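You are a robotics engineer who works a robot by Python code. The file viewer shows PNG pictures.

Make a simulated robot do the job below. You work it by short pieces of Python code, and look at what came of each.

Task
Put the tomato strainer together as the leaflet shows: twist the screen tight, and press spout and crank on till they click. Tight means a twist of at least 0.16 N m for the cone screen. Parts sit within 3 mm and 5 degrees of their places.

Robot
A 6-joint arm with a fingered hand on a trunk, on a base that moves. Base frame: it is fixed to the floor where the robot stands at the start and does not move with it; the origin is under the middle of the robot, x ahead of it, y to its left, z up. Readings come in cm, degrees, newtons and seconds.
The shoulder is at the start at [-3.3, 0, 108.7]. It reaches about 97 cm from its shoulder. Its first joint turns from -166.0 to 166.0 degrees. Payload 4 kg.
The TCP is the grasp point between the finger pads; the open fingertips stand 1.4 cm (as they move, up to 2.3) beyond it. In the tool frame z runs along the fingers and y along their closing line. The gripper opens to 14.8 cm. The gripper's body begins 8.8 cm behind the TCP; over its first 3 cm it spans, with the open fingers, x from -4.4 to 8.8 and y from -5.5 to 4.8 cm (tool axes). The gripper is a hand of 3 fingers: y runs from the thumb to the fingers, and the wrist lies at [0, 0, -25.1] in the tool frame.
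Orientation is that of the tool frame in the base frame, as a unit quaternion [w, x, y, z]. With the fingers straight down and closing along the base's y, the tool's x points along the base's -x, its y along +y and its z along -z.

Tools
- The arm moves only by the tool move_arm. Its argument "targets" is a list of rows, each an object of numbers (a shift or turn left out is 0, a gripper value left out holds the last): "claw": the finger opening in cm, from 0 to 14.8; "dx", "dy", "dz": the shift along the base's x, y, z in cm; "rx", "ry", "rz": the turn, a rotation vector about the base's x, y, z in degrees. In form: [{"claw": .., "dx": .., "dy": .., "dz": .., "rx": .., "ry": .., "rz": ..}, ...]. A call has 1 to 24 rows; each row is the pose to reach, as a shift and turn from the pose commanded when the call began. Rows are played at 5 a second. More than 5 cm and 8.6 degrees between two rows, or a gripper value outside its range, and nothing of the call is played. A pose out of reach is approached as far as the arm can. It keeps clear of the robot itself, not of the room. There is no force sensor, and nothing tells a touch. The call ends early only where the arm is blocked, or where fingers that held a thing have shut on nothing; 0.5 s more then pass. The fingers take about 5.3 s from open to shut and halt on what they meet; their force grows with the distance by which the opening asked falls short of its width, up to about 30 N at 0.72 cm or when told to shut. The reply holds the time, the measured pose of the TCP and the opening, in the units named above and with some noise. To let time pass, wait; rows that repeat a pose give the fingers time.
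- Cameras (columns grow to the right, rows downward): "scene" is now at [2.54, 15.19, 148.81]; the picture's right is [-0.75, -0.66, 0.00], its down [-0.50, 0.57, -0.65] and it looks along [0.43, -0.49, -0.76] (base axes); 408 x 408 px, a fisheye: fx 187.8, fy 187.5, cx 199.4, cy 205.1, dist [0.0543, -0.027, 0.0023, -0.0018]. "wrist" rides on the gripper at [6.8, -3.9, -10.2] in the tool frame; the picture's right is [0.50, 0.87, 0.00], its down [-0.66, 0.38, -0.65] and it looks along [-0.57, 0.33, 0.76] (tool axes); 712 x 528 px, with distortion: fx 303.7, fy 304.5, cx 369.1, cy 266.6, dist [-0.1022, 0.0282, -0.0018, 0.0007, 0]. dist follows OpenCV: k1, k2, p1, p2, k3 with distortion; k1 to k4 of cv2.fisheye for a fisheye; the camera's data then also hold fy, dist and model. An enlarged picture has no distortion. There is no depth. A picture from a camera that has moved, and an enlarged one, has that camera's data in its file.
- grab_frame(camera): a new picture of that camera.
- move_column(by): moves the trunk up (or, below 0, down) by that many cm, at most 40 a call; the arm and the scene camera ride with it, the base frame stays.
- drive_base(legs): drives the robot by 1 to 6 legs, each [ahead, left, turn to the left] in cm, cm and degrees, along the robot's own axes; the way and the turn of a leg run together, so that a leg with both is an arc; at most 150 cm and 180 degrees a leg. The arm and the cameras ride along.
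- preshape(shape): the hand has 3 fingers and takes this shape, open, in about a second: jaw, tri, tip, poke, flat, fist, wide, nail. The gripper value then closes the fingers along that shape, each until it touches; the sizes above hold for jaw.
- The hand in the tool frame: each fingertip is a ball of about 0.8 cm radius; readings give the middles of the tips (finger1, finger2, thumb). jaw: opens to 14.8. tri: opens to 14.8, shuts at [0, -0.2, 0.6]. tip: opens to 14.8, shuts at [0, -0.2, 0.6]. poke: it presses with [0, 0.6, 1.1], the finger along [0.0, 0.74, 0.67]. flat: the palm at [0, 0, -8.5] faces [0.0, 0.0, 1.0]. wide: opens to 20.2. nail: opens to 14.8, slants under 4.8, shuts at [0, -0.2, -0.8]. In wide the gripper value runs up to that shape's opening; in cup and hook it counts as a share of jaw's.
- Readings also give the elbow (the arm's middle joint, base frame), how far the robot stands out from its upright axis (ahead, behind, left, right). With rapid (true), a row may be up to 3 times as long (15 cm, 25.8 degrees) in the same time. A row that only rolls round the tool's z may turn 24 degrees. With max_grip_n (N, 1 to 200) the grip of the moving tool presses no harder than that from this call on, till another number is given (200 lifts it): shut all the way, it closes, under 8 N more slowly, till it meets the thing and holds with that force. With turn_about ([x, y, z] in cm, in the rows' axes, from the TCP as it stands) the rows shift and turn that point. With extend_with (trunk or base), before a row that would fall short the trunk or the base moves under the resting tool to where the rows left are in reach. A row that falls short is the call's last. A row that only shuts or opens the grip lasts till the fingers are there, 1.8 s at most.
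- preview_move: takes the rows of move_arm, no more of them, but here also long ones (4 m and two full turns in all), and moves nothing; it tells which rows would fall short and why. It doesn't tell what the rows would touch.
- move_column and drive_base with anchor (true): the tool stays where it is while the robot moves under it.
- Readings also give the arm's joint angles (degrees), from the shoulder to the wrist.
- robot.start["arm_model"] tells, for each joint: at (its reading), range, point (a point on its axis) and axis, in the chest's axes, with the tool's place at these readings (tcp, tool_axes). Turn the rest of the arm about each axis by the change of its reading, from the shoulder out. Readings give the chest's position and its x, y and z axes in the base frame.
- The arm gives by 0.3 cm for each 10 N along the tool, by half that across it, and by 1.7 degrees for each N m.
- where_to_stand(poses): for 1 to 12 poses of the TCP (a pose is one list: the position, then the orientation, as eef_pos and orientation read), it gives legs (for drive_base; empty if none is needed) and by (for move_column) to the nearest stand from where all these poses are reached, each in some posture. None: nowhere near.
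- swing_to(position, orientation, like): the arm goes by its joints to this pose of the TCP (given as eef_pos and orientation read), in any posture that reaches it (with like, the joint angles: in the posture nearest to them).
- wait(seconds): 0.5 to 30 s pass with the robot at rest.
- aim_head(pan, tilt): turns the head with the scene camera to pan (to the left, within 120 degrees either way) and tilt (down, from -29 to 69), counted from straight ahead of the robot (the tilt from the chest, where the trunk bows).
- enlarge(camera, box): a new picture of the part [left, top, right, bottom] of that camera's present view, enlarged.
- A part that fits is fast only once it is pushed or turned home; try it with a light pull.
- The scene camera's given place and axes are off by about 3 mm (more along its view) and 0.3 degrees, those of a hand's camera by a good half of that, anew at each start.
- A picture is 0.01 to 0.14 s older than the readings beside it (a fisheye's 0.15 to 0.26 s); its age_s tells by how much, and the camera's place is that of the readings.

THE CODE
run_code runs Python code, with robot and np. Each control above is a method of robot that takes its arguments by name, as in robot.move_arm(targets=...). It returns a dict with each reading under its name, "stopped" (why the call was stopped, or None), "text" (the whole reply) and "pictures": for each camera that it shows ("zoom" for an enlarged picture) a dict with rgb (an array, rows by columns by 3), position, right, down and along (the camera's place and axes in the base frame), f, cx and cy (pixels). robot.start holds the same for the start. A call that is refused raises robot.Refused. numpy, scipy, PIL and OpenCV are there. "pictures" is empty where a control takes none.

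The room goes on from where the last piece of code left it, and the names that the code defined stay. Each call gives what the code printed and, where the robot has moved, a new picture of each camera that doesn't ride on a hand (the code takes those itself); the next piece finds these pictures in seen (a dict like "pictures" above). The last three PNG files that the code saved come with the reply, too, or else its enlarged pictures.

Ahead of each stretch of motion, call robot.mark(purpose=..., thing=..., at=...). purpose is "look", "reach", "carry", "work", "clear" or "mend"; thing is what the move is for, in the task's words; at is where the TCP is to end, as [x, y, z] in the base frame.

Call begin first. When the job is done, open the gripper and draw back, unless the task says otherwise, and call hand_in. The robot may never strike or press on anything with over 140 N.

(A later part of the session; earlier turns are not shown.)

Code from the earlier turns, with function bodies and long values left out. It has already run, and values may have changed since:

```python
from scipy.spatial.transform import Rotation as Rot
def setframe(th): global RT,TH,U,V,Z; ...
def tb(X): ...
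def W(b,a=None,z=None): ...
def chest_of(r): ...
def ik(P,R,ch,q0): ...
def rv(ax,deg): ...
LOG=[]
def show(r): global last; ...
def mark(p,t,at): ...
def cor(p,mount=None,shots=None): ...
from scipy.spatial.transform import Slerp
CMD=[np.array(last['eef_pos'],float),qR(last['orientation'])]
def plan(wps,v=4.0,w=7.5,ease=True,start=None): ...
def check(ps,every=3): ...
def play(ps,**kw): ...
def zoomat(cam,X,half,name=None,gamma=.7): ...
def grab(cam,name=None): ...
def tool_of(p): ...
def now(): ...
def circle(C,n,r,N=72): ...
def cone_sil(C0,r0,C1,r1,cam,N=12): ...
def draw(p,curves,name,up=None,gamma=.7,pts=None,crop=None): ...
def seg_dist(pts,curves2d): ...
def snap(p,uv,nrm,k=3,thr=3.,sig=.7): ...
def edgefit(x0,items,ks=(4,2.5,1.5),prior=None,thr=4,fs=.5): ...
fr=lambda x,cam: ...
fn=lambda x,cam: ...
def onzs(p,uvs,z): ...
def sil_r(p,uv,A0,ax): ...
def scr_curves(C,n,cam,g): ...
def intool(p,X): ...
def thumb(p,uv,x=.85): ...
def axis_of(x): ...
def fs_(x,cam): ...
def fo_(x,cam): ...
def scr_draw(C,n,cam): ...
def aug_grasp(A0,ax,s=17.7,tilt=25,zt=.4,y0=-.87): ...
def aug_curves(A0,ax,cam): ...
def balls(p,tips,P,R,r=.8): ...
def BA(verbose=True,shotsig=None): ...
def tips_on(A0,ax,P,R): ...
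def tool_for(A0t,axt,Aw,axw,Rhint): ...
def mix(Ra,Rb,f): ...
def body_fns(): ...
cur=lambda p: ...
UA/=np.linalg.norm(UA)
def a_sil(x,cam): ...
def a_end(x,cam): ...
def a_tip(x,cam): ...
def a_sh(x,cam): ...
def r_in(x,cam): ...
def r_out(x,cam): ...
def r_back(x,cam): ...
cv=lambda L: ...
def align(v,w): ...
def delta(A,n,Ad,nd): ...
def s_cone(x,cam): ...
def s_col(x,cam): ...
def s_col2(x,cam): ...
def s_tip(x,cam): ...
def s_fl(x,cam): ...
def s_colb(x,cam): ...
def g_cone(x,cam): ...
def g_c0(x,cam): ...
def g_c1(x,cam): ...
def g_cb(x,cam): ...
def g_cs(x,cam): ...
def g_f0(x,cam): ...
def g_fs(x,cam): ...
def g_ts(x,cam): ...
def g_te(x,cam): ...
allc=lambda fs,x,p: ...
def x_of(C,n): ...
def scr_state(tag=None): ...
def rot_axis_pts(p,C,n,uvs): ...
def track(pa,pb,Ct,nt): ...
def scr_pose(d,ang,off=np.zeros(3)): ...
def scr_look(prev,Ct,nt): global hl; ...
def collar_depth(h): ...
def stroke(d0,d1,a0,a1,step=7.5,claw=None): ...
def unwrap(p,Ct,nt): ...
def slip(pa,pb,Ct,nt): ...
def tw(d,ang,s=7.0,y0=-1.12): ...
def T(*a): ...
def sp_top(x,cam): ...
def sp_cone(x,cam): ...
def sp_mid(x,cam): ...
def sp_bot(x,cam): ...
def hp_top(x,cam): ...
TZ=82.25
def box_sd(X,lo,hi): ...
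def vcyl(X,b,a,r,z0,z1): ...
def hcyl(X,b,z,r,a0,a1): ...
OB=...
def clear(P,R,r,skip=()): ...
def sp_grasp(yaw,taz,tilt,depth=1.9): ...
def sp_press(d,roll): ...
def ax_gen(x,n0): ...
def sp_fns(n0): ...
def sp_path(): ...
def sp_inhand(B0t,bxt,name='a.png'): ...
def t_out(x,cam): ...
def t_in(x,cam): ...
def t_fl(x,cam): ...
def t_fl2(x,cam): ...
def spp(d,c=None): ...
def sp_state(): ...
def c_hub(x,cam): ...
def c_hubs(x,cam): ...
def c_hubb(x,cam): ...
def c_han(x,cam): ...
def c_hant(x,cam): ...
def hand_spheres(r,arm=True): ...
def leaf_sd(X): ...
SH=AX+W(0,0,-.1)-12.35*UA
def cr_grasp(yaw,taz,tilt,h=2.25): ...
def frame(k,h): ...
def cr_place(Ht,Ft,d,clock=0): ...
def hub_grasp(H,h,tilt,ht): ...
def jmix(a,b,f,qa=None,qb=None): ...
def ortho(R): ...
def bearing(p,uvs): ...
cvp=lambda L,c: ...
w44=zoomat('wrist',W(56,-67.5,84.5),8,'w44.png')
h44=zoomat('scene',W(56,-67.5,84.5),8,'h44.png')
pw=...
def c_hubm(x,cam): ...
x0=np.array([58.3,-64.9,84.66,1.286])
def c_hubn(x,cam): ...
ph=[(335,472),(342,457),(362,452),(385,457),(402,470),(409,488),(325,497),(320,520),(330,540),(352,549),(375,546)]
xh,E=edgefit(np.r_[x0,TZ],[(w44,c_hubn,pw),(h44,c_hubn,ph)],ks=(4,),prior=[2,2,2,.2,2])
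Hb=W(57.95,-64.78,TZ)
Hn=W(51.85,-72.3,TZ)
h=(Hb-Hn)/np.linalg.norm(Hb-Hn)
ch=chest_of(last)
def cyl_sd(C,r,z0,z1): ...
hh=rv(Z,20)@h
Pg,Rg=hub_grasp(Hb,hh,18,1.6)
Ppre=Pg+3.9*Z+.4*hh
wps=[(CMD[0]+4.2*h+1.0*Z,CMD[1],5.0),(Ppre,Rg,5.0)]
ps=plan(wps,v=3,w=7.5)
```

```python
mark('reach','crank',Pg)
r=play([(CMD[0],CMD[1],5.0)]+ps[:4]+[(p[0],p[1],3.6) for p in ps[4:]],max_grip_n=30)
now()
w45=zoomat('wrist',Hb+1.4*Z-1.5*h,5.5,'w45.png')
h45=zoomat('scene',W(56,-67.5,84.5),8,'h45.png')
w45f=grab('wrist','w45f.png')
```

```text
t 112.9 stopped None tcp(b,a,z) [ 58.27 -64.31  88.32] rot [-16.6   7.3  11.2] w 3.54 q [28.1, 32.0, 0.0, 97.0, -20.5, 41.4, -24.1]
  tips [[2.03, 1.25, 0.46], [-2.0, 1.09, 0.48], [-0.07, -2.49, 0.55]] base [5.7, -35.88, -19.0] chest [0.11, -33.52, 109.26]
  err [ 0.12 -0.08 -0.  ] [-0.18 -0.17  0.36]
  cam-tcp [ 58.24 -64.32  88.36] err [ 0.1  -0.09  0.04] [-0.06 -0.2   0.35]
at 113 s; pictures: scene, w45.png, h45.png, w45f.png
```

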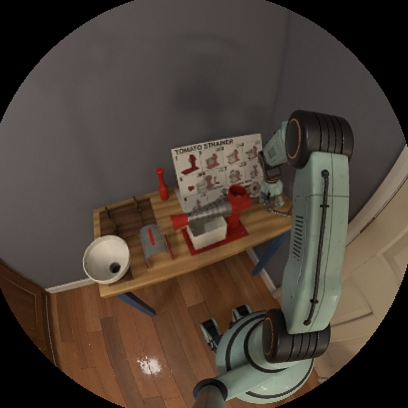

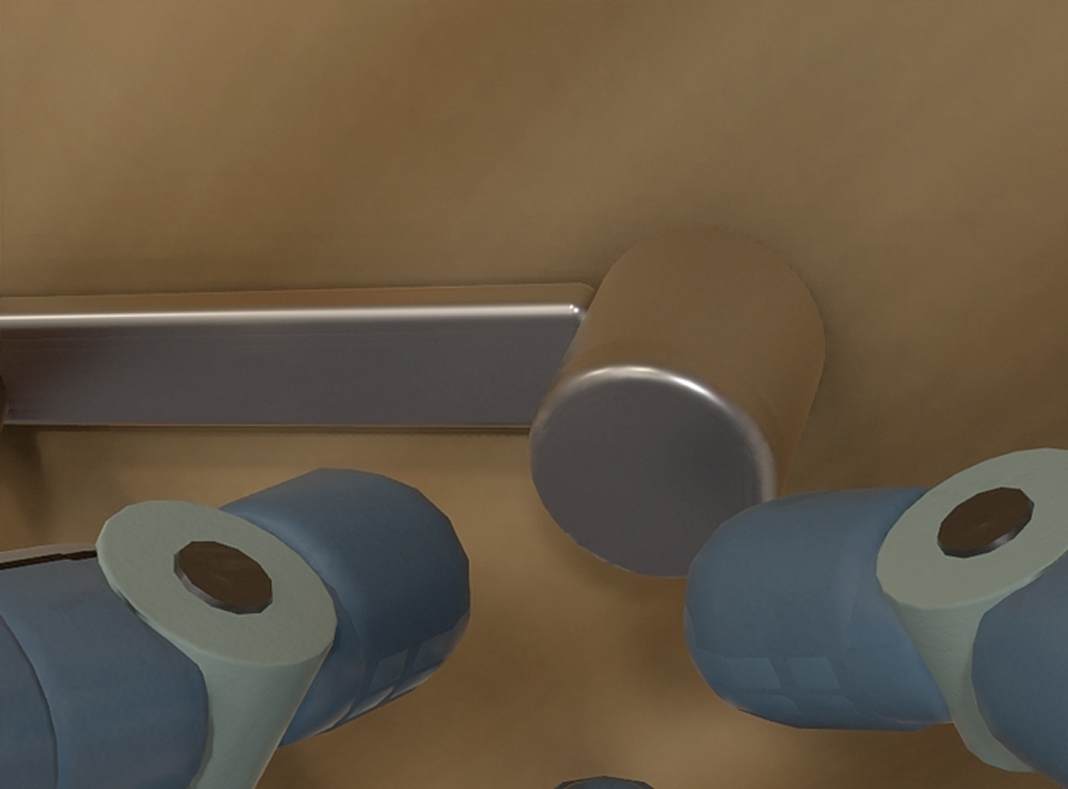

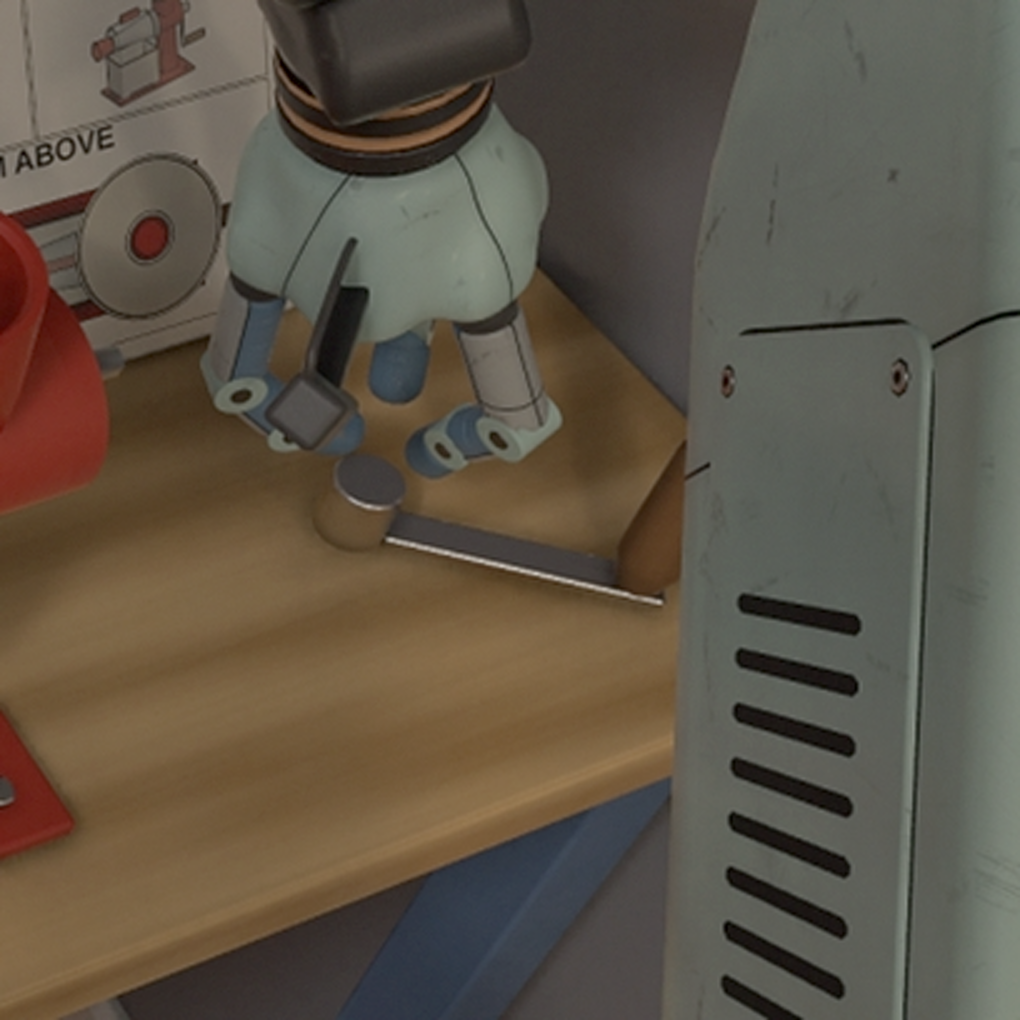

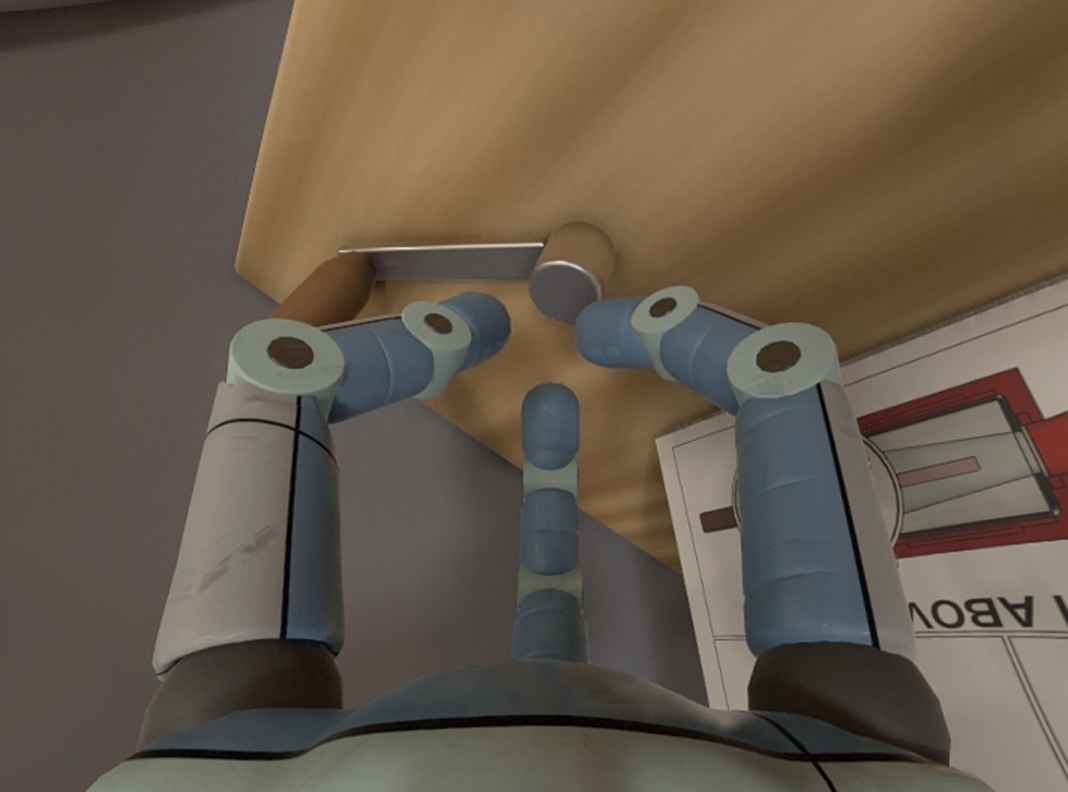

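```python
pw=[(530,450),(535,485),(553,520),(590,552),(635,572),(670,577),(790,460),(810,398),(824,350),(820,310),(795,270),(760,242),(715,226),(670,228),(635,244),(608,270),(572,340),(548,395)]
ph=[(333,474),(340,459),(360,454),(383,459),(399,472),(406,490),(321,497),(316,520),(326,540),(348,550),(372,547)]
xh2,E=edgefit(xh,[(w45,c_hubn,pw),(h45,c_hubn,ph)],ks=(4,),prior=[2,2,2,.2,2])
xh3,E=edgefit(np.r_[xh[:4],TZ],[(w45,c_hubn,pw)],ks=(4,),prior=[2,2,2,.2,.001])
draw(w45,c_hubn(xh2,cor(w45)['position']),'a.png')
A1=T((w45f,(340,250)),(h45,(661,602)))
A2=T((w45,(580,312)),(h45,(387,540)))
print(onzs(w45,[(5,321),(570,311),(10,424),(530,428)],83.05))
Hn2=T((w45f,(352,275)),(h45,(645,575)))
```

```text
fit [ 57.93  -64.594  85.194   1.249  82.385] [(18, 0.22), (11, 0.43)]
fit [ 57.966 -64.677  85.082   1.261  82.25 ] [(18, 0.24)]
[ 50.68 -72.51  82.76] [0.04, 0.04]
[ 56.81 -65.56  82.44] [0.02, 0.02]
[[ 52.05 -70.69  83.05]
 [ 56.63 -65.19  83.05]
 [ 52.68 -72.16  83.05]
 [ 57.23 -66.71  83.05]]
[ 51.68 -72.48  83.33] [0.1, 0.1]
at 113 s; pictures: a.png
```

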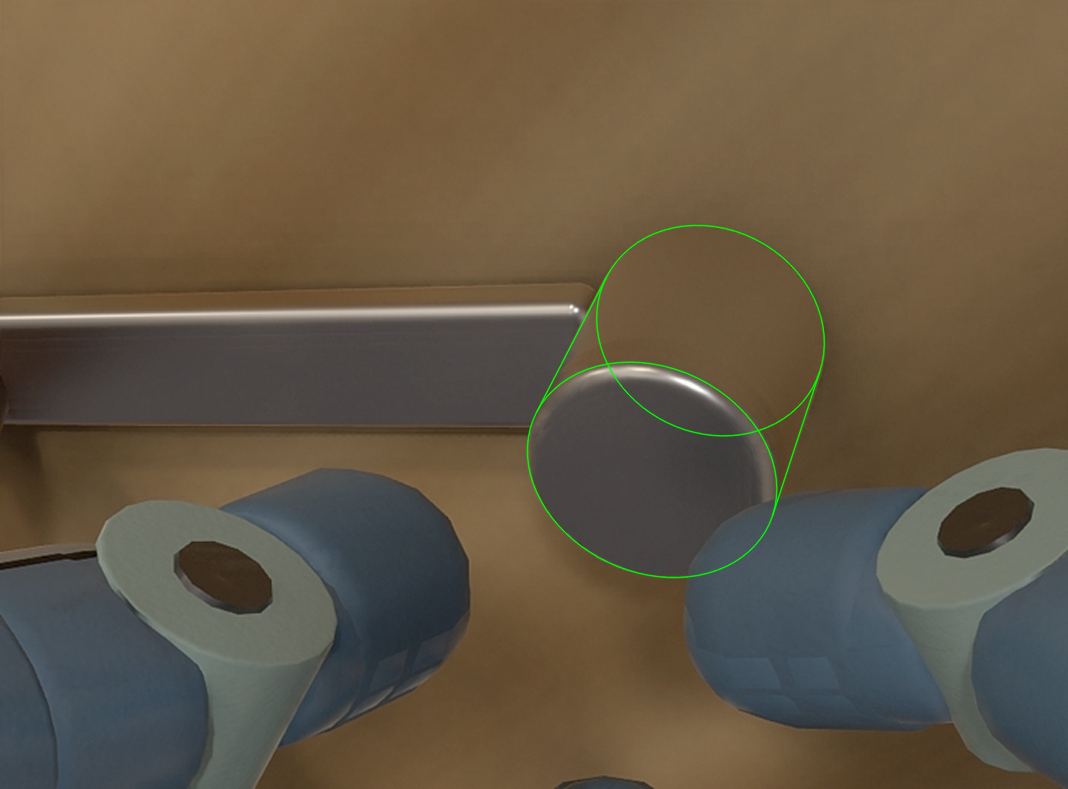

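```python
Hb=W(57.92,-64.62,TZ);h=rv(Z,50.2)@V;hh=rv(Z,20)@h
Rg=CMD[1].copy();Pg=Hb+1.72*Z-.42*Rg[:,2]+.05*hh
mark('reach','crank',Pg)
r=play(plan([(Pg+2.2*Z,Rg,3.6,2),(Pg,Rg,3.6,1.2)])+[(Pg,Rg,3.6),(Pg,Rg,1.2),(Pg,Rg,1.2),(Pg,Rg,1.2)],max_grip_n=30)
now()
w46=zoomat('wrist',Hb+1.4*Z-3*h,7,'w46.png')
h46=zoomat('scene',W(56,-67.5,84.5),8,'h46.png')
```

```text
t 115.0 stopped None tcp(b,a,z) [ 57.98 -64.4   84.28] rot [-16.4   7.2  11. ] w 2.67 q [28.1, 36.0, 0.0, 97.5, -22.3, 37.2, -21.7]
  tips [[1.51, 0.8, 0.4], [-1.55, 0.9, 0.39], [0.03, -1.8, 0.39]] base [5.7, -35.88, -19.0] chest [0.12, -33.52, 109.26]
  err [ 0.    0.05 -0.09] [ 0.06 -0.21  0.19]
  cam-tcp [ 58.21 -64.47  84.4 ] err [ 0.24 -0.02  0.03] [ 0.09 -0.27  0.41]
at 115 s; pictures: scene, w46.png, h46.png
```

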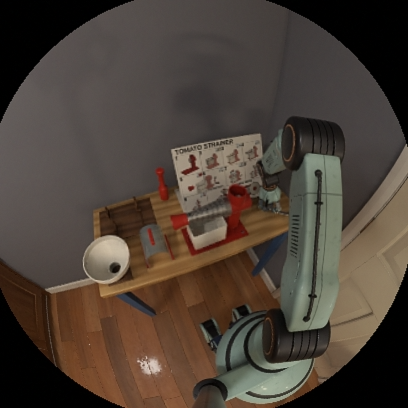

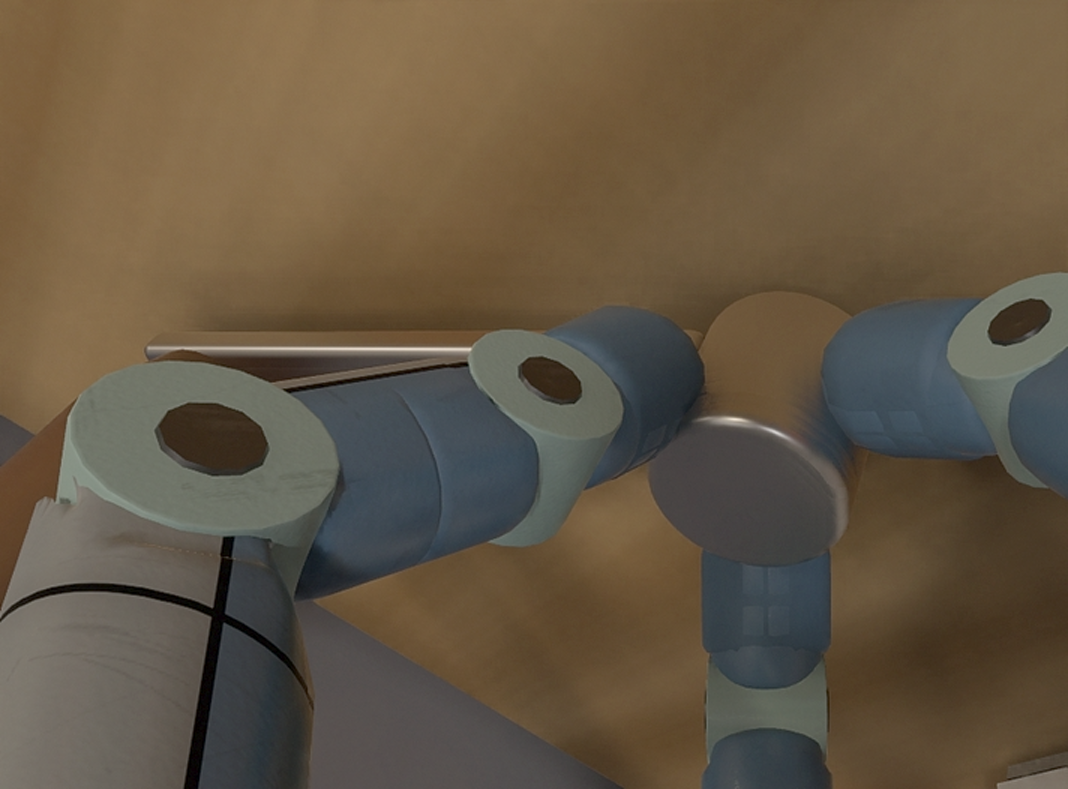

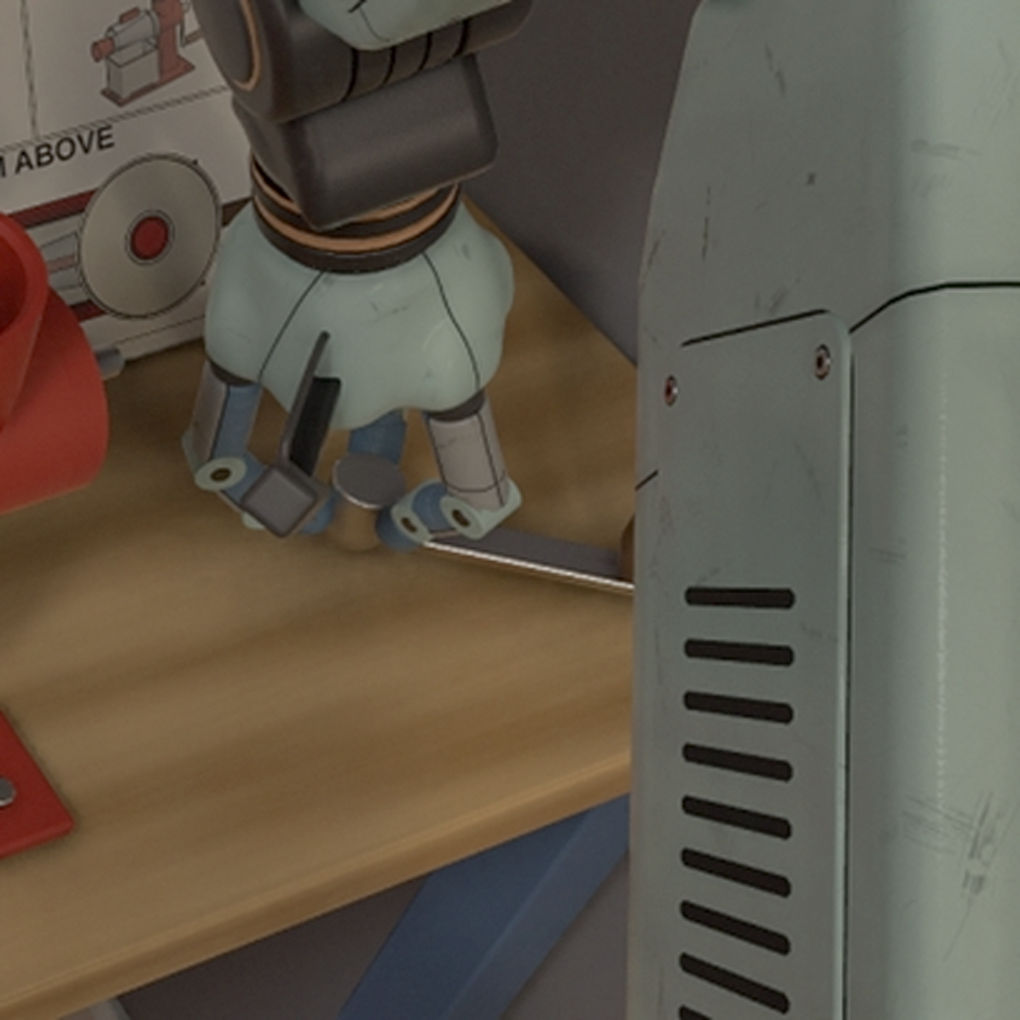

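```python
OB.pop('handle');OB.pop('hub')
Ht=(Hb-Pg)@Rg;Ft=Rg.T@frame(Z,h);print(Ht,Ft)
def cr_pts(P,R):
    F=R@Ft;H=P+R@Ht;L=[[0,0,1.2,1.3]]+[[-s,0,.3,.85] for s in np.linspace(1,10.3,8)]+[[-9.9,0,z,1.2] for z in (1.5,3,4.5,6.3)]
    L=np.array(L);return tb(H+L[:,:3]@F.T),L[:,3]
def cr_clear(P,R):
    X,rr=cr_pts(P,R);d={k:round(float((f(X)-rr).min()),2) for k,f in OB.items()};k=min(d,key=d.get);return d[k],k
Pp,Rp=cr_place(Ht,Ft,-.4)
Ra=rv(V,-13)@Rp
if tb(Ra[:,2])[2]>tb(Rp[:,2])[2]: Ra=rv(V,13)@Rp
Pa=SH-1.0*UA-Ra@Ht
Rm=mix(Rg,Ra,.4) if 0 else Slerp([0,1],Rot.from_matrix([Rg,Ra]))(.45).as_matrix()
wps=[(Pg+2.5*Z,Rg,None,1.5),(W(57.5,-58,96),Rm),(Pa,Ra)]
ps=plan(wps,v=3,w=7)
check(ps,2)
for p in ps: print(clear(p[0],p[1],1.8),cr_clear(p[0],p[1]))
print(clear(Pp,Rp,1.8))
```

```text
[0.419 0.241 2.071] [[ 0.593  0.759 -0.268]
 [ 0.752 -0.641 -0.155]
 [-0.289 -0.109 -0.951]]
0 [ 58.  -64.5  85.2] [ 28.  35.   0.  98. -22.  38. -22.] 0.0 True wrist [ 60.5 -57.1 109. ]
2 [ 58.  -64.1  88.3] [ 31.  31.   0.  97. -11.  41. -36.] 0.0 True wrist [ 59.4 -58.9 112.8]
4 [ 57.8 -61.7  92.2] [ 35.  27.   0.  97.   8.  47. -59.] 0.0 True wrist [ 57.1 -61.6 117.3]
6 [ 57.6 -58.7  95.4] [ 39.  25.   0.  96.  22.  57. -76.] 0.0 True wrist [ 55.2 -64.  119.8]
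8 [ 57.4 -56.9  96.9] [ 42.  27.   0.  94.  32.  68. -89.] 0.0 True wrist [ 54.  -67.3 119.4]
10 [ 57.3 -55.3  98. ] [ 45.  31.   0.  90.  39.  79. -99.] 0.0 True wrist [ 53.5 -70.5 117.6]
12 [ 57.2 -54.   98.7] [  47.   37.    0.   86.   44.   91. -106.] 0.0 True wrist [ 53.7 -73.3 114.4]
14 [ 57.2 -53.3  98.8] [  47.   42.    0.   82.   47.   99. -110.] 0.0 True wrist [ 54.3 -74.9 111.3]
(0.91, 'table') (0.25, 'table')
(2.4, 'table') (1.74, 'table')
(4.23, 'table') (2.48, 'table')
(6.34, 'table') (3.32, 'table')
(7.53, 'body') (4.23, 'table')
(6.72, 'body') (5.01, 'table')
(5.8, 'body') (5.48, 'table')
(5.34, 'body') (5.46, 'table')
(5.18, 'body') (5.35, 'table')
(5.23, 'body') (5.27, 'table')
(4.95, 'body') (5.23, 'table')
(4.35, 'body') (4.92, 'body')
(3.7, 'wallR') (4.23, 'body')
(2.54, 'wallR') (3.53, 'body')
(2.08, 'wallR') (3.25, 'body')
(0.34, 'wallR')
at 115 s; pictures: none, as the robot has not moved
```

```python
mark('carry','crank',Pp)
r=play(ps)
now()
w47=zoomat('wrist',SH-.5*UA,5,'w47.png')
h47=zoomat('scene',SH-2*UA-3*Z,8,'h47.png')
w47f=grab('wrist','w47f.png')
```

```text
t 118.4 stopped None tcp(b,a,z) [ 57.14 -53.3   98.81] rot [ 53.1 -31.5  41.4] w 2.67 q [46.8, 41.8, 0.0, 82.3, 47.3, 98.5, -110.4]
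  tips [[1.51, 0.8, 0.4], [-1.55, 0.9, 0.39], [-0.06, -1.75, 0.46]] base [5.7, -35.88, -19.0] chest [0.12, -33.52, 109.27]
  err [-0.03  0.   -0.03] [-0.08 -0.12 -0.22]
  cam-tcp [ 57.28 -53.39  98.85] err [ 0.11 -0.09  0.01] [-0.14 -0.15 -0.26]
at 118 s; pictures: scene, w47.png, h47.png, w47f.png
```

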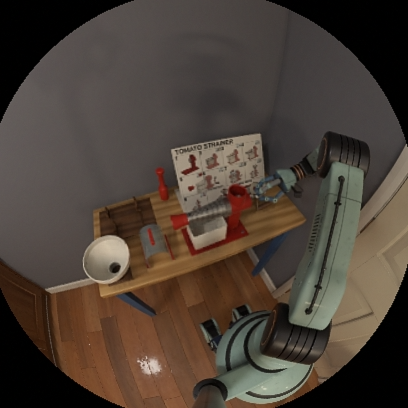

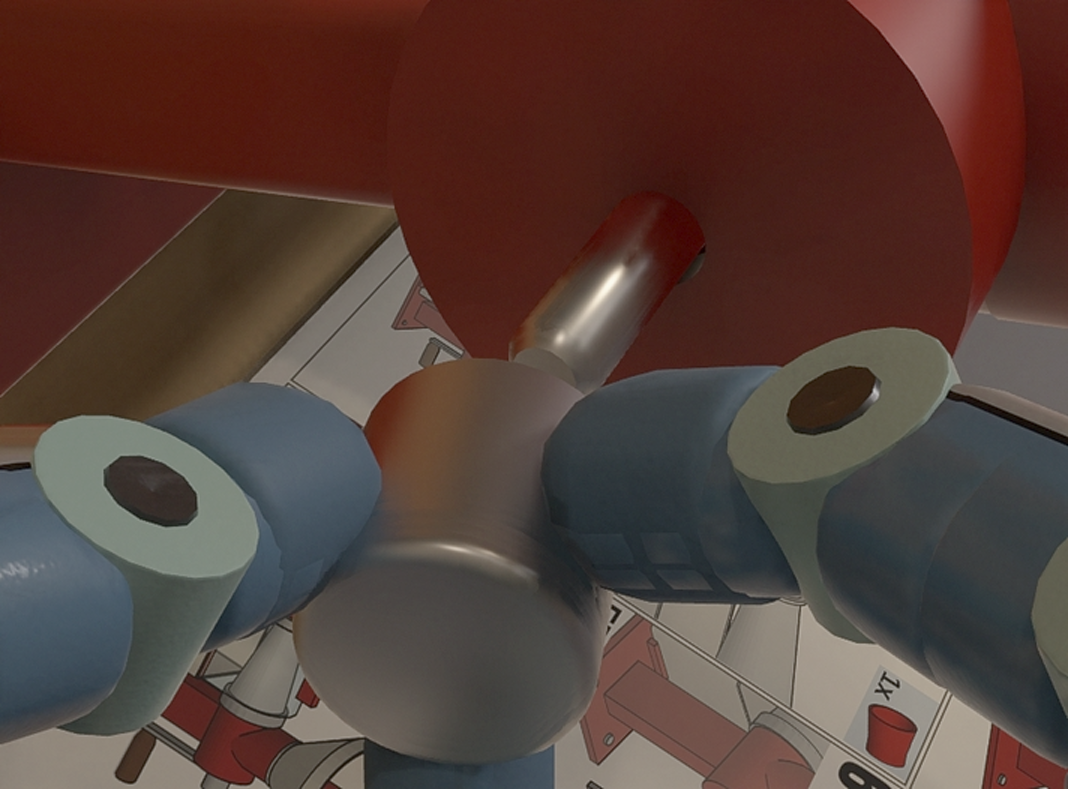

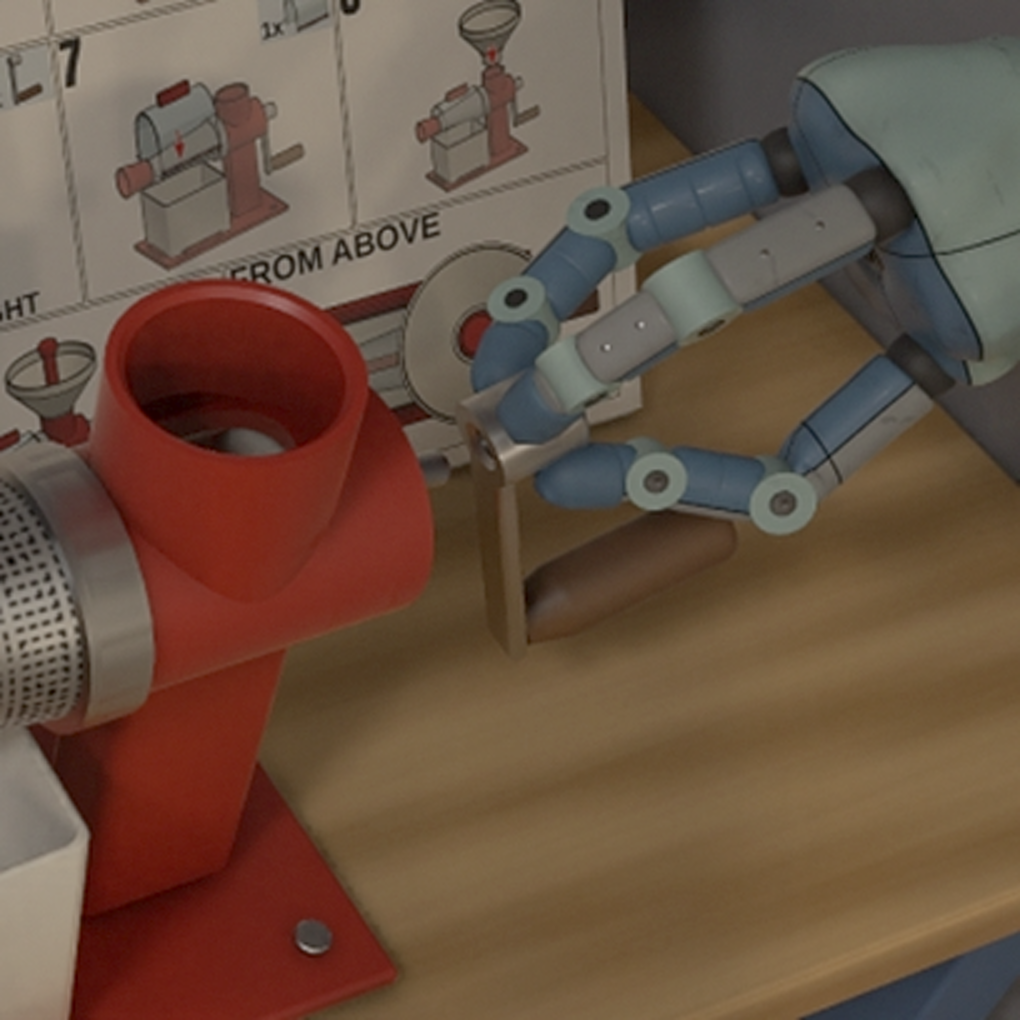

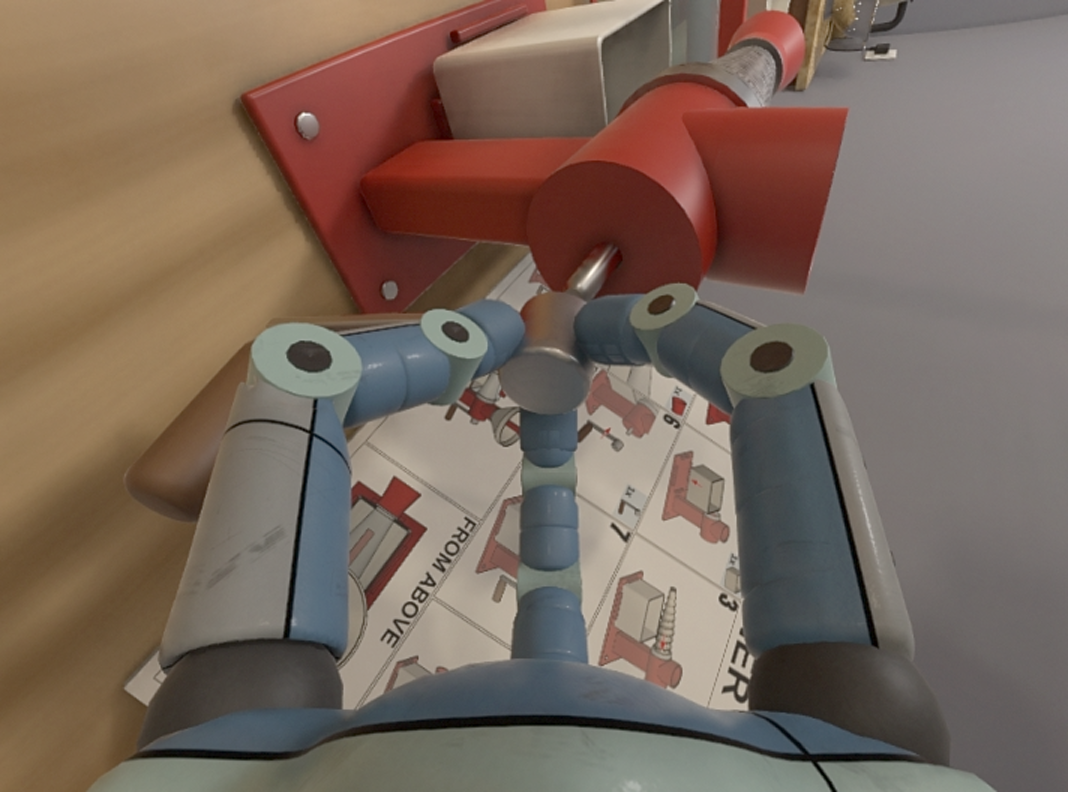

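```python
Hc=CMD[0]+CMD[1]@Ht;Fc=CMD[1]@Ft
w47b=zoomat('wrist',Hc+Fc@[-5,0,2.5],8,'w47b.png')
h47b=zoomat('scene',SH-2.5*UA-3*Z,3,'h47b.png')
h47c=zoomat('scene',CMD[0]-25*CMD[1][:,2],16,'h47c.png')
```

```text
at 118 s; pictures: w47b.png, h47b.png, h47c.png
```

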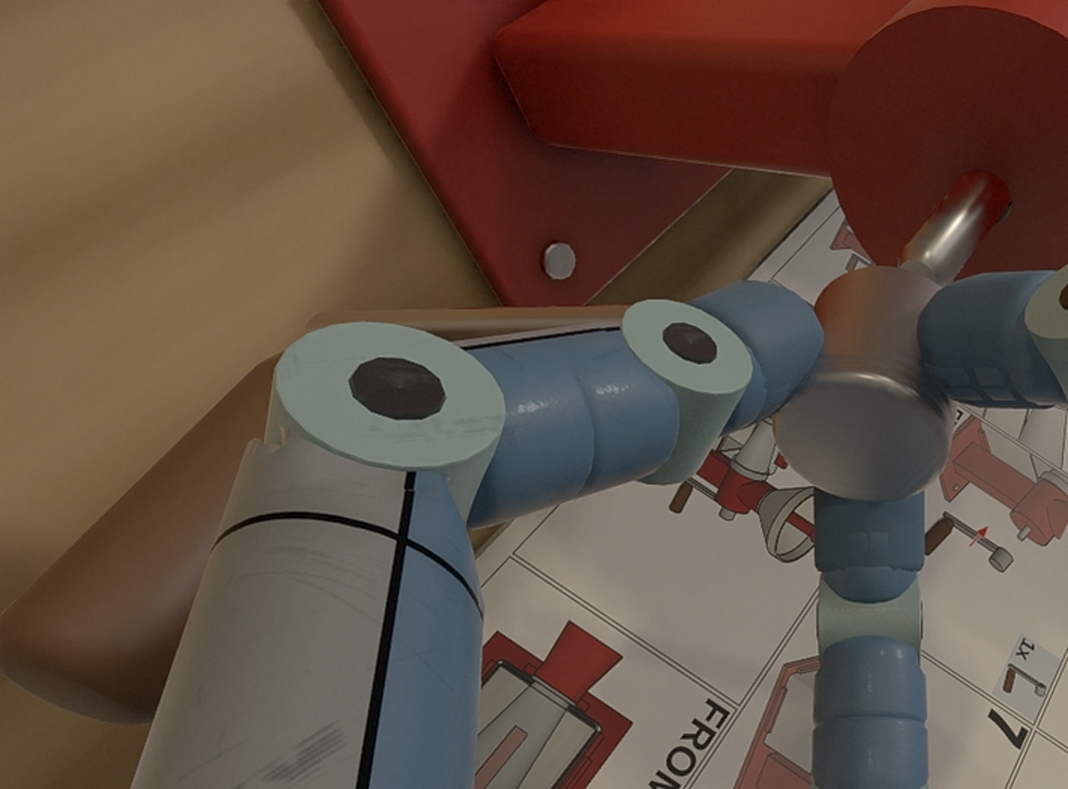

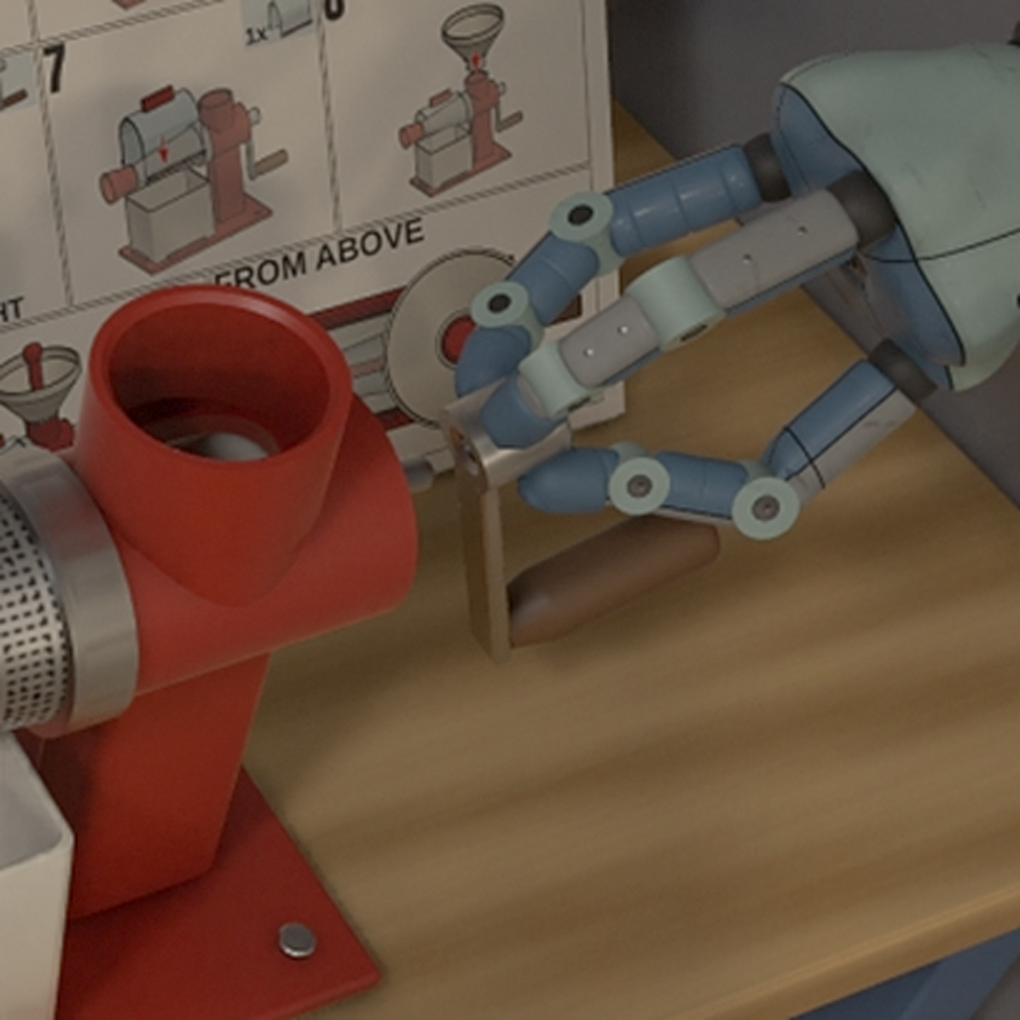

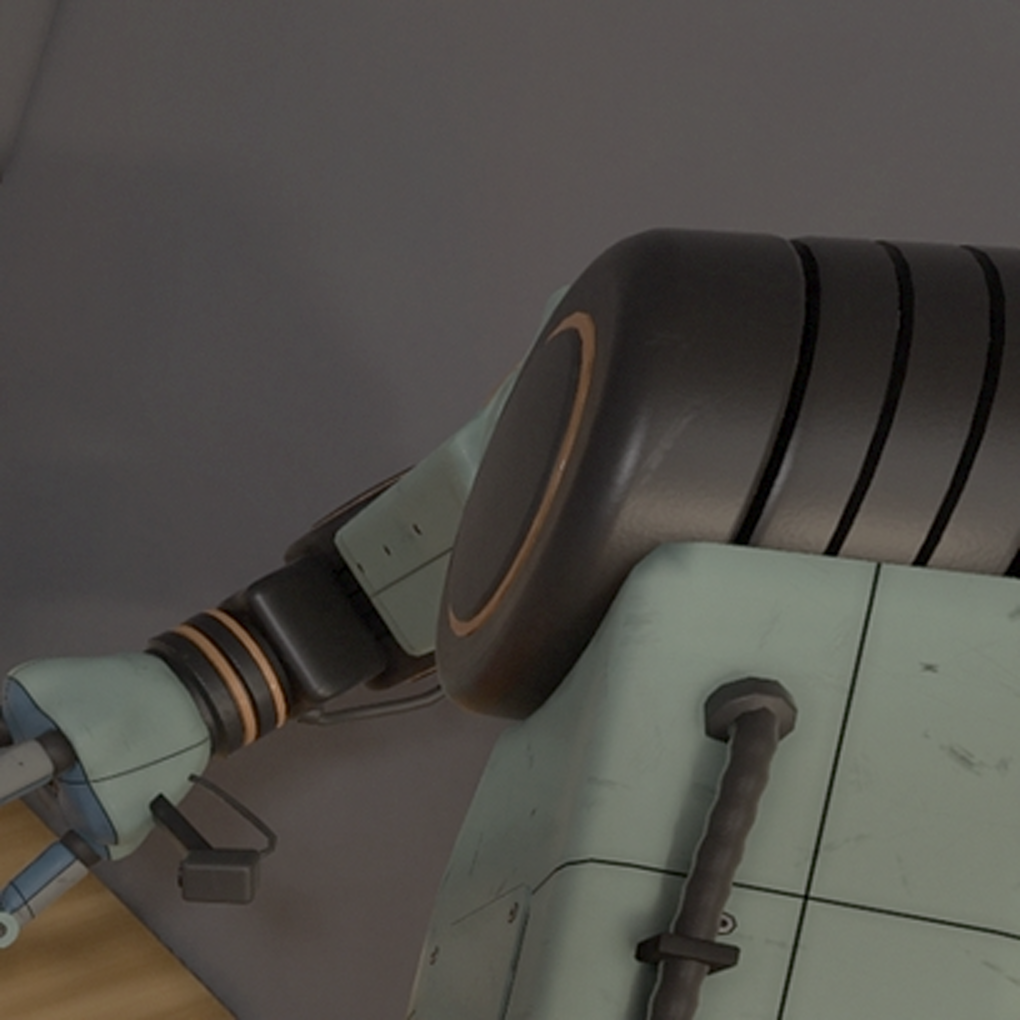

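```python
def cr_model(H,F,cam,parts='hub arm han'):
    k=F[:,2];o=[]
    if 'hub' in parts: o+=[circle(H+.15*k,k,1.25),circle(H+2.65*k,k,1.25)]+cone_sil(H+.15*k,1.25,H+2.65*k,1.25,cam,4)
    if 'arm' in parts:
        for y in (-.77,.77):
            for z in (.03,.57): o.append(H+np.array([[x,y,z] for x in np.linspace(-1,-10.77,6)])@F.T)
        o.append(H+np.array([[-10.77,-.77,.03],[-10.77,.77,.03],[-10.77,.77,.57],[-10.77,-.77,.57],[-10.77,-.77,.03]])@F.T)
    if 'han' in parts:
        A=H+F@[-10,0,1.8];B=H+F@[-10,0,7.15];o+=cone_sil(A,1.15,B,1.15,cam,6)+[circle(B,k,1.12)]
    return o
F0=frame(Z,h);Hb0=W(57.95,-64.65,82.3)
draw(w45f,cr_model(Hb0,F0,cor(w45f)['position']),'a.png',up=3,crop=(400,350,1400,800))
Pn,Rn=tool_of(w47f);Hc=Pn+Rn@Ht;Fc=Rn@Ft
def sh_model(x,cam):
    S=W(x[0],x[1],x[2]);B=S+UA*(x[3]-x[1]);return cone_sil(S+.2*UA,.45,B,.45,cam,4)+[circle(S,UA,.3),circle(B,UA,.45)]
xs=np.array([57.25,-50.28,98.2,-47.65])
draw(w47b,cr_model(Hc,Fc,cor(w47b)['position'])+sh_model(xs,cor(w47b)['position'])+[circle(W(57.3,-47.65,98.3),UA,3.35)],'b.png')
draw(h47,cr_model(Hc,Fc,cor(h47)['position'])+sh_model(xs,cor(h47)['position'])+[circle(W(57.3,-47.65,98.3),UA,3.35)],'c.png',up=7.5,crop=(1100,1050,2300,2050))
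```

```text
at 118 s; pictures: a.png, b.png, c.png
```

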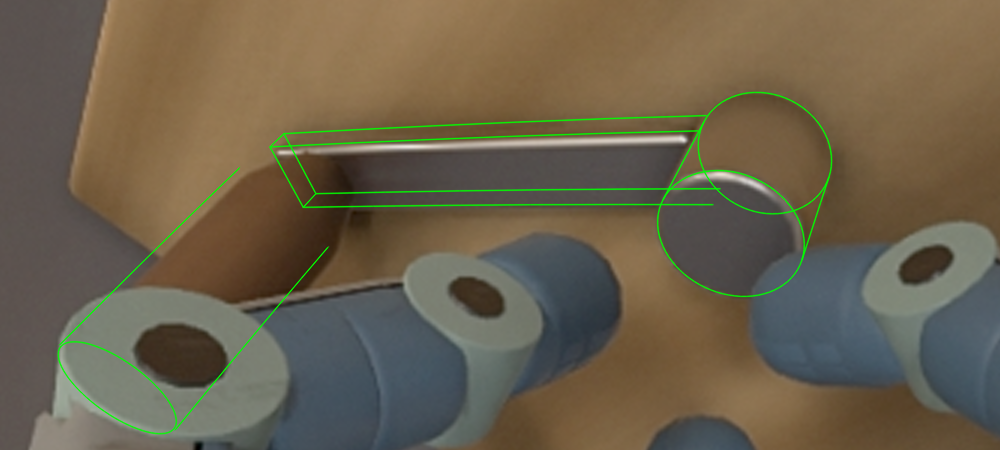

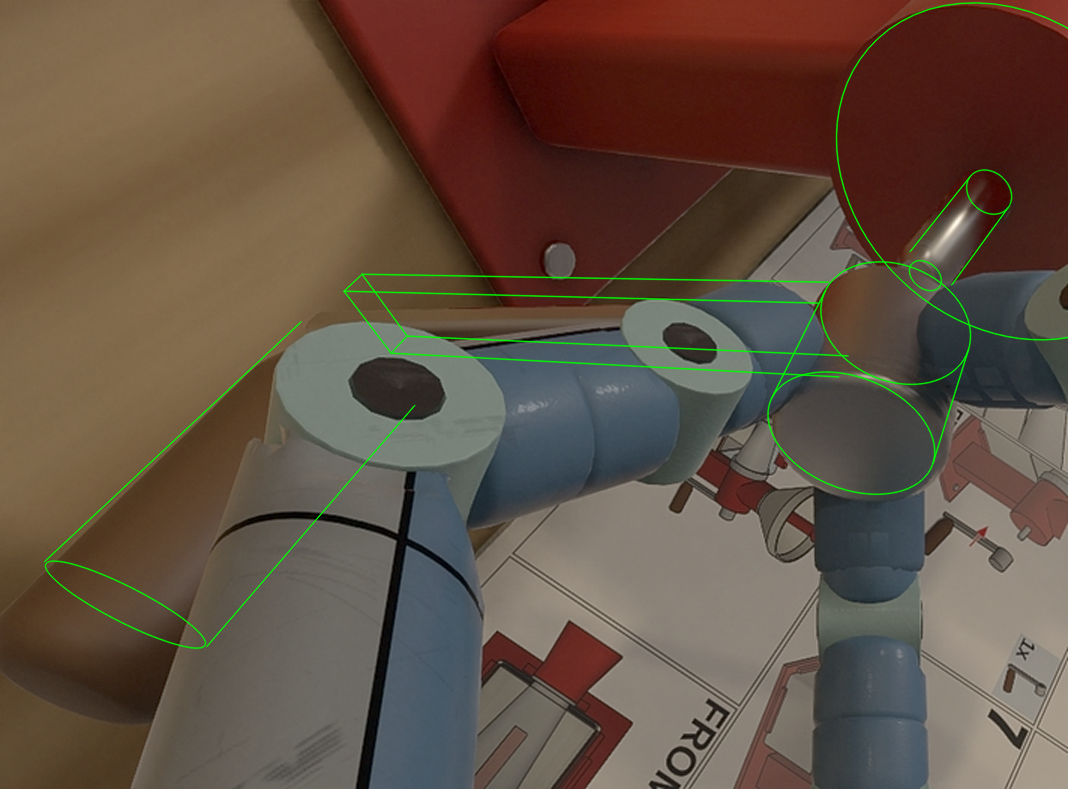

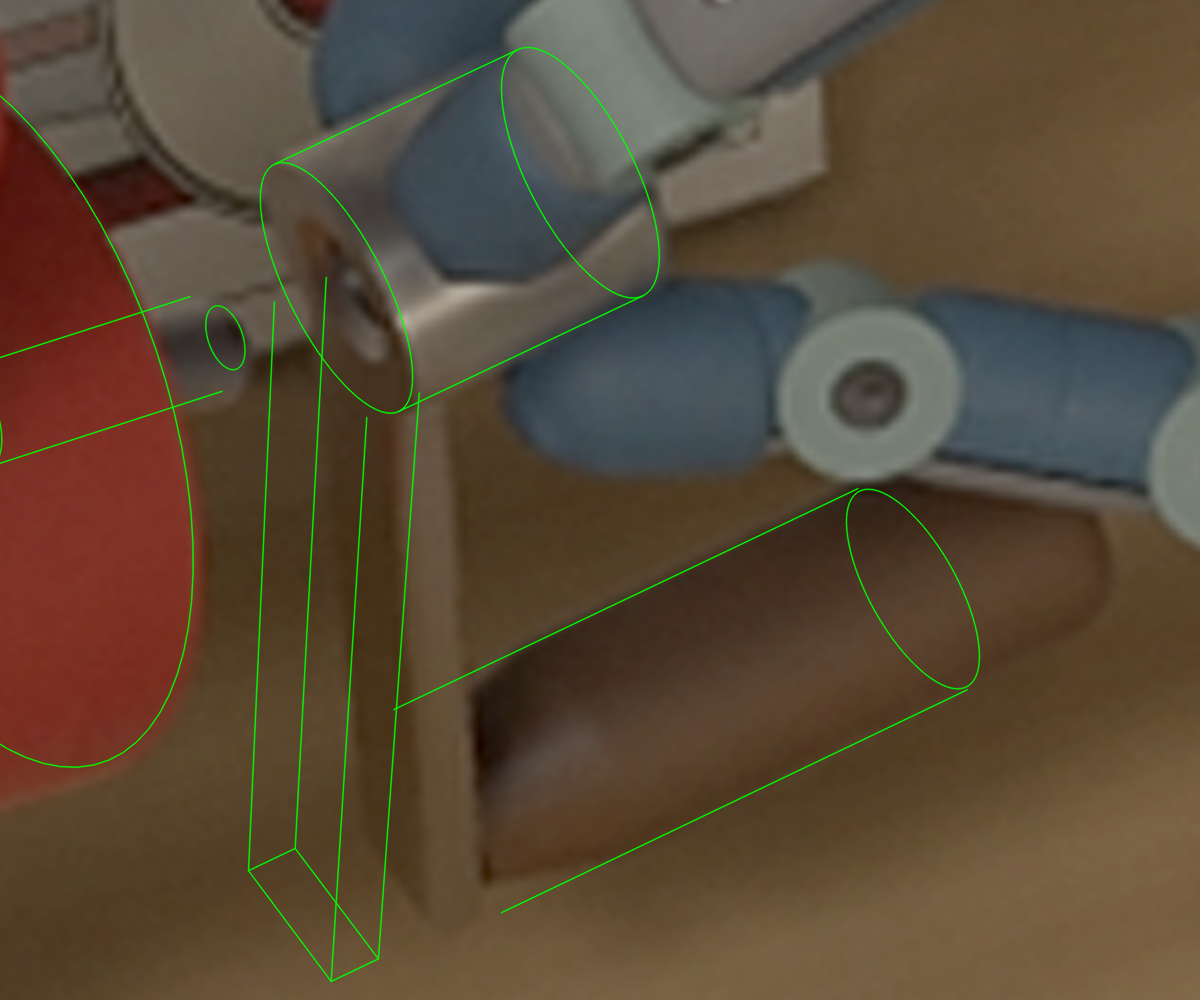

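```python
def HF(x): return Hc+W(x[:3]),Rot.from_rotvec(np.radians(W(x[3:6]))).as_matrix()@Fc
def mk(parts,dz=False,off=False):
    def f(x,cam):
        H,F=HF(x)
        if dz: H=H+x[6]*F[:,2]
        if off: H=H+W(x[7:10])
        return cr_model(H,F,cam,parts)
    return f
p_hub=[(368,420),(385,392),(420,368),(470,358),(520,363),(560,378),(296,620),(300,660),(325,702),(370,738),(420,757),(470,763),(520,757),(560,738),(590,695),(601,650)]
p_arm=[(320,313),(400,310),(500,307),(620,305),(307,326)]
p_han=[(240,385),(150,467),(60,553),(10,605),(15,683),(70,712),(135,723)]
c2=lambda L:[((u+1100)/3,(v+1050)/3) for u,v in L]
s_hub=c2([(272,165),(340,130),(420,92),(266,210),(420,405),(500,368),(668,240),(660,285)])
s_arm=c2([(446,420),(462,580),(473,720),(484,900),(330,470),(348,680),(362,830),(425,925),(460,922)])
s_han=c2([(540,648),(700,572),(850,505),(620,862),(800,770),(1000,665),(1108,560),(1098,610)])
items=[(w47,mk('hub'),p_hub),(w47b,mk('arm',1),p_arm),(w47b,mk('han',1),p_han),(h47,mk('hub',0,1),s_hub),(h47,mk('arm',1,1),s_arm),(h47,mk('han',1,1),s_han)]
x,E=edgefit(np.r_[0,0,0,-7*np.sign(1),0,0,0.1,0,0,0],items,ks=(4,),prior=[1,1,1,20,20,20,.1,.05,.05,.05])
H1,F1=HF(x);print(tb(H1),tb(F1.T).round(3))
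draw(w47b,mk('hub')(x,cor(w47b)['position'])+mk('arm han',1)(x,cor(w47b)['position']),'b.png')
draw(h47,mk('hub',0,1)(x,cor(h47)['position'])+mk('arm han',1,1)(x,cor(h47)['position']),'c.png',up=7.5,crop=(1100,1050,2300,2050))
Ht1=(H1-Pn)@Rn;Ft1=Rn.T@F1;print(Ht1,Ft1,np.degrees(np.arccos(-Ft1[2,2])))
for d in (-.3,0,1,2.2):
    Pp,Rp=cr_place(Ht1,Ft1,d);qq,e,ok2=ik(Pp,Rp,ch,[45,52,0,72,50,113,-109]);print(d,tb(Pp-25.1*Rp[:,2]).round(1),qq.round(0),ok2)
p_sh=[(520,332),(545,297),(580,253),(612,211),(630,196),(652,191),(685,205),(703,235),(680,280),(645,325),(610,375)]
p_face=[(430,0),(402,55),(388,130),(395,205),(420,280),(465,350),(852,0),(900,55),(945,130),(970,240),(970,300)]
def face(x,cam): return [circle(W(x[4],x[3],x[5]),UA,3.35)]
xs1,E=edgefit(np.r_[xs,57.3,98.3],[(w47,sh_model,p_sh+[(520,352),(545,349),(565,360)]),(w47,face,p_face)],ks=(4,),prior=[.2,.2,.2,.05,.2,.2])
draw(w47,sh_model(xs1,cor(w47)['position'])+face(xs1,0)+mk('hub')(x,cor(w47)['position']),'a.png')
```

```text
fit [-0.044 -0.204  0.006 -5.823  0.225 -1.188  0.14  -0.03   0.193 -0.027] [(16, 0.4), (5, 0.37), (7, 1.24), (8, 0.34), (9, 0.47), (8, 0.35)]
[ 57.323 -51.573  98.213] [[ 0.008  0.325  0.946]
 [-1.     0.029 -0.002]
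 [-0.028 -0.945  0.325]]
[0.374 0.153 1.887] [[ 0.611  0.768 -0.192]
 [ 0.769 -0.633 -0.089]
 [-0.19  -0.093 -0.977]] 12.209575671314925
-0.3 [ 54.8 -77.  103. ] [  47.   53.    0.   76.   55.  113. -111.] True
0 [ 54.8 -76.7 103. ] [  47.   52.    0.   77.   55.  112. -111.] True
1 [ 54.8 -75.7 103. ] [  46.   51.    0.   79.   55.  111. -112.] True
2.2 [ 54.8 -74.5 103. ] [  45.   50.    0.   81.   55.  110. -112.] True
fit [ 57.154 -50.419  98.19  -47.764  57.3    98.162] [(14, 1.86), (11, 0.52)]
at 118 s; pictures: b.png, c.png, a.png
```

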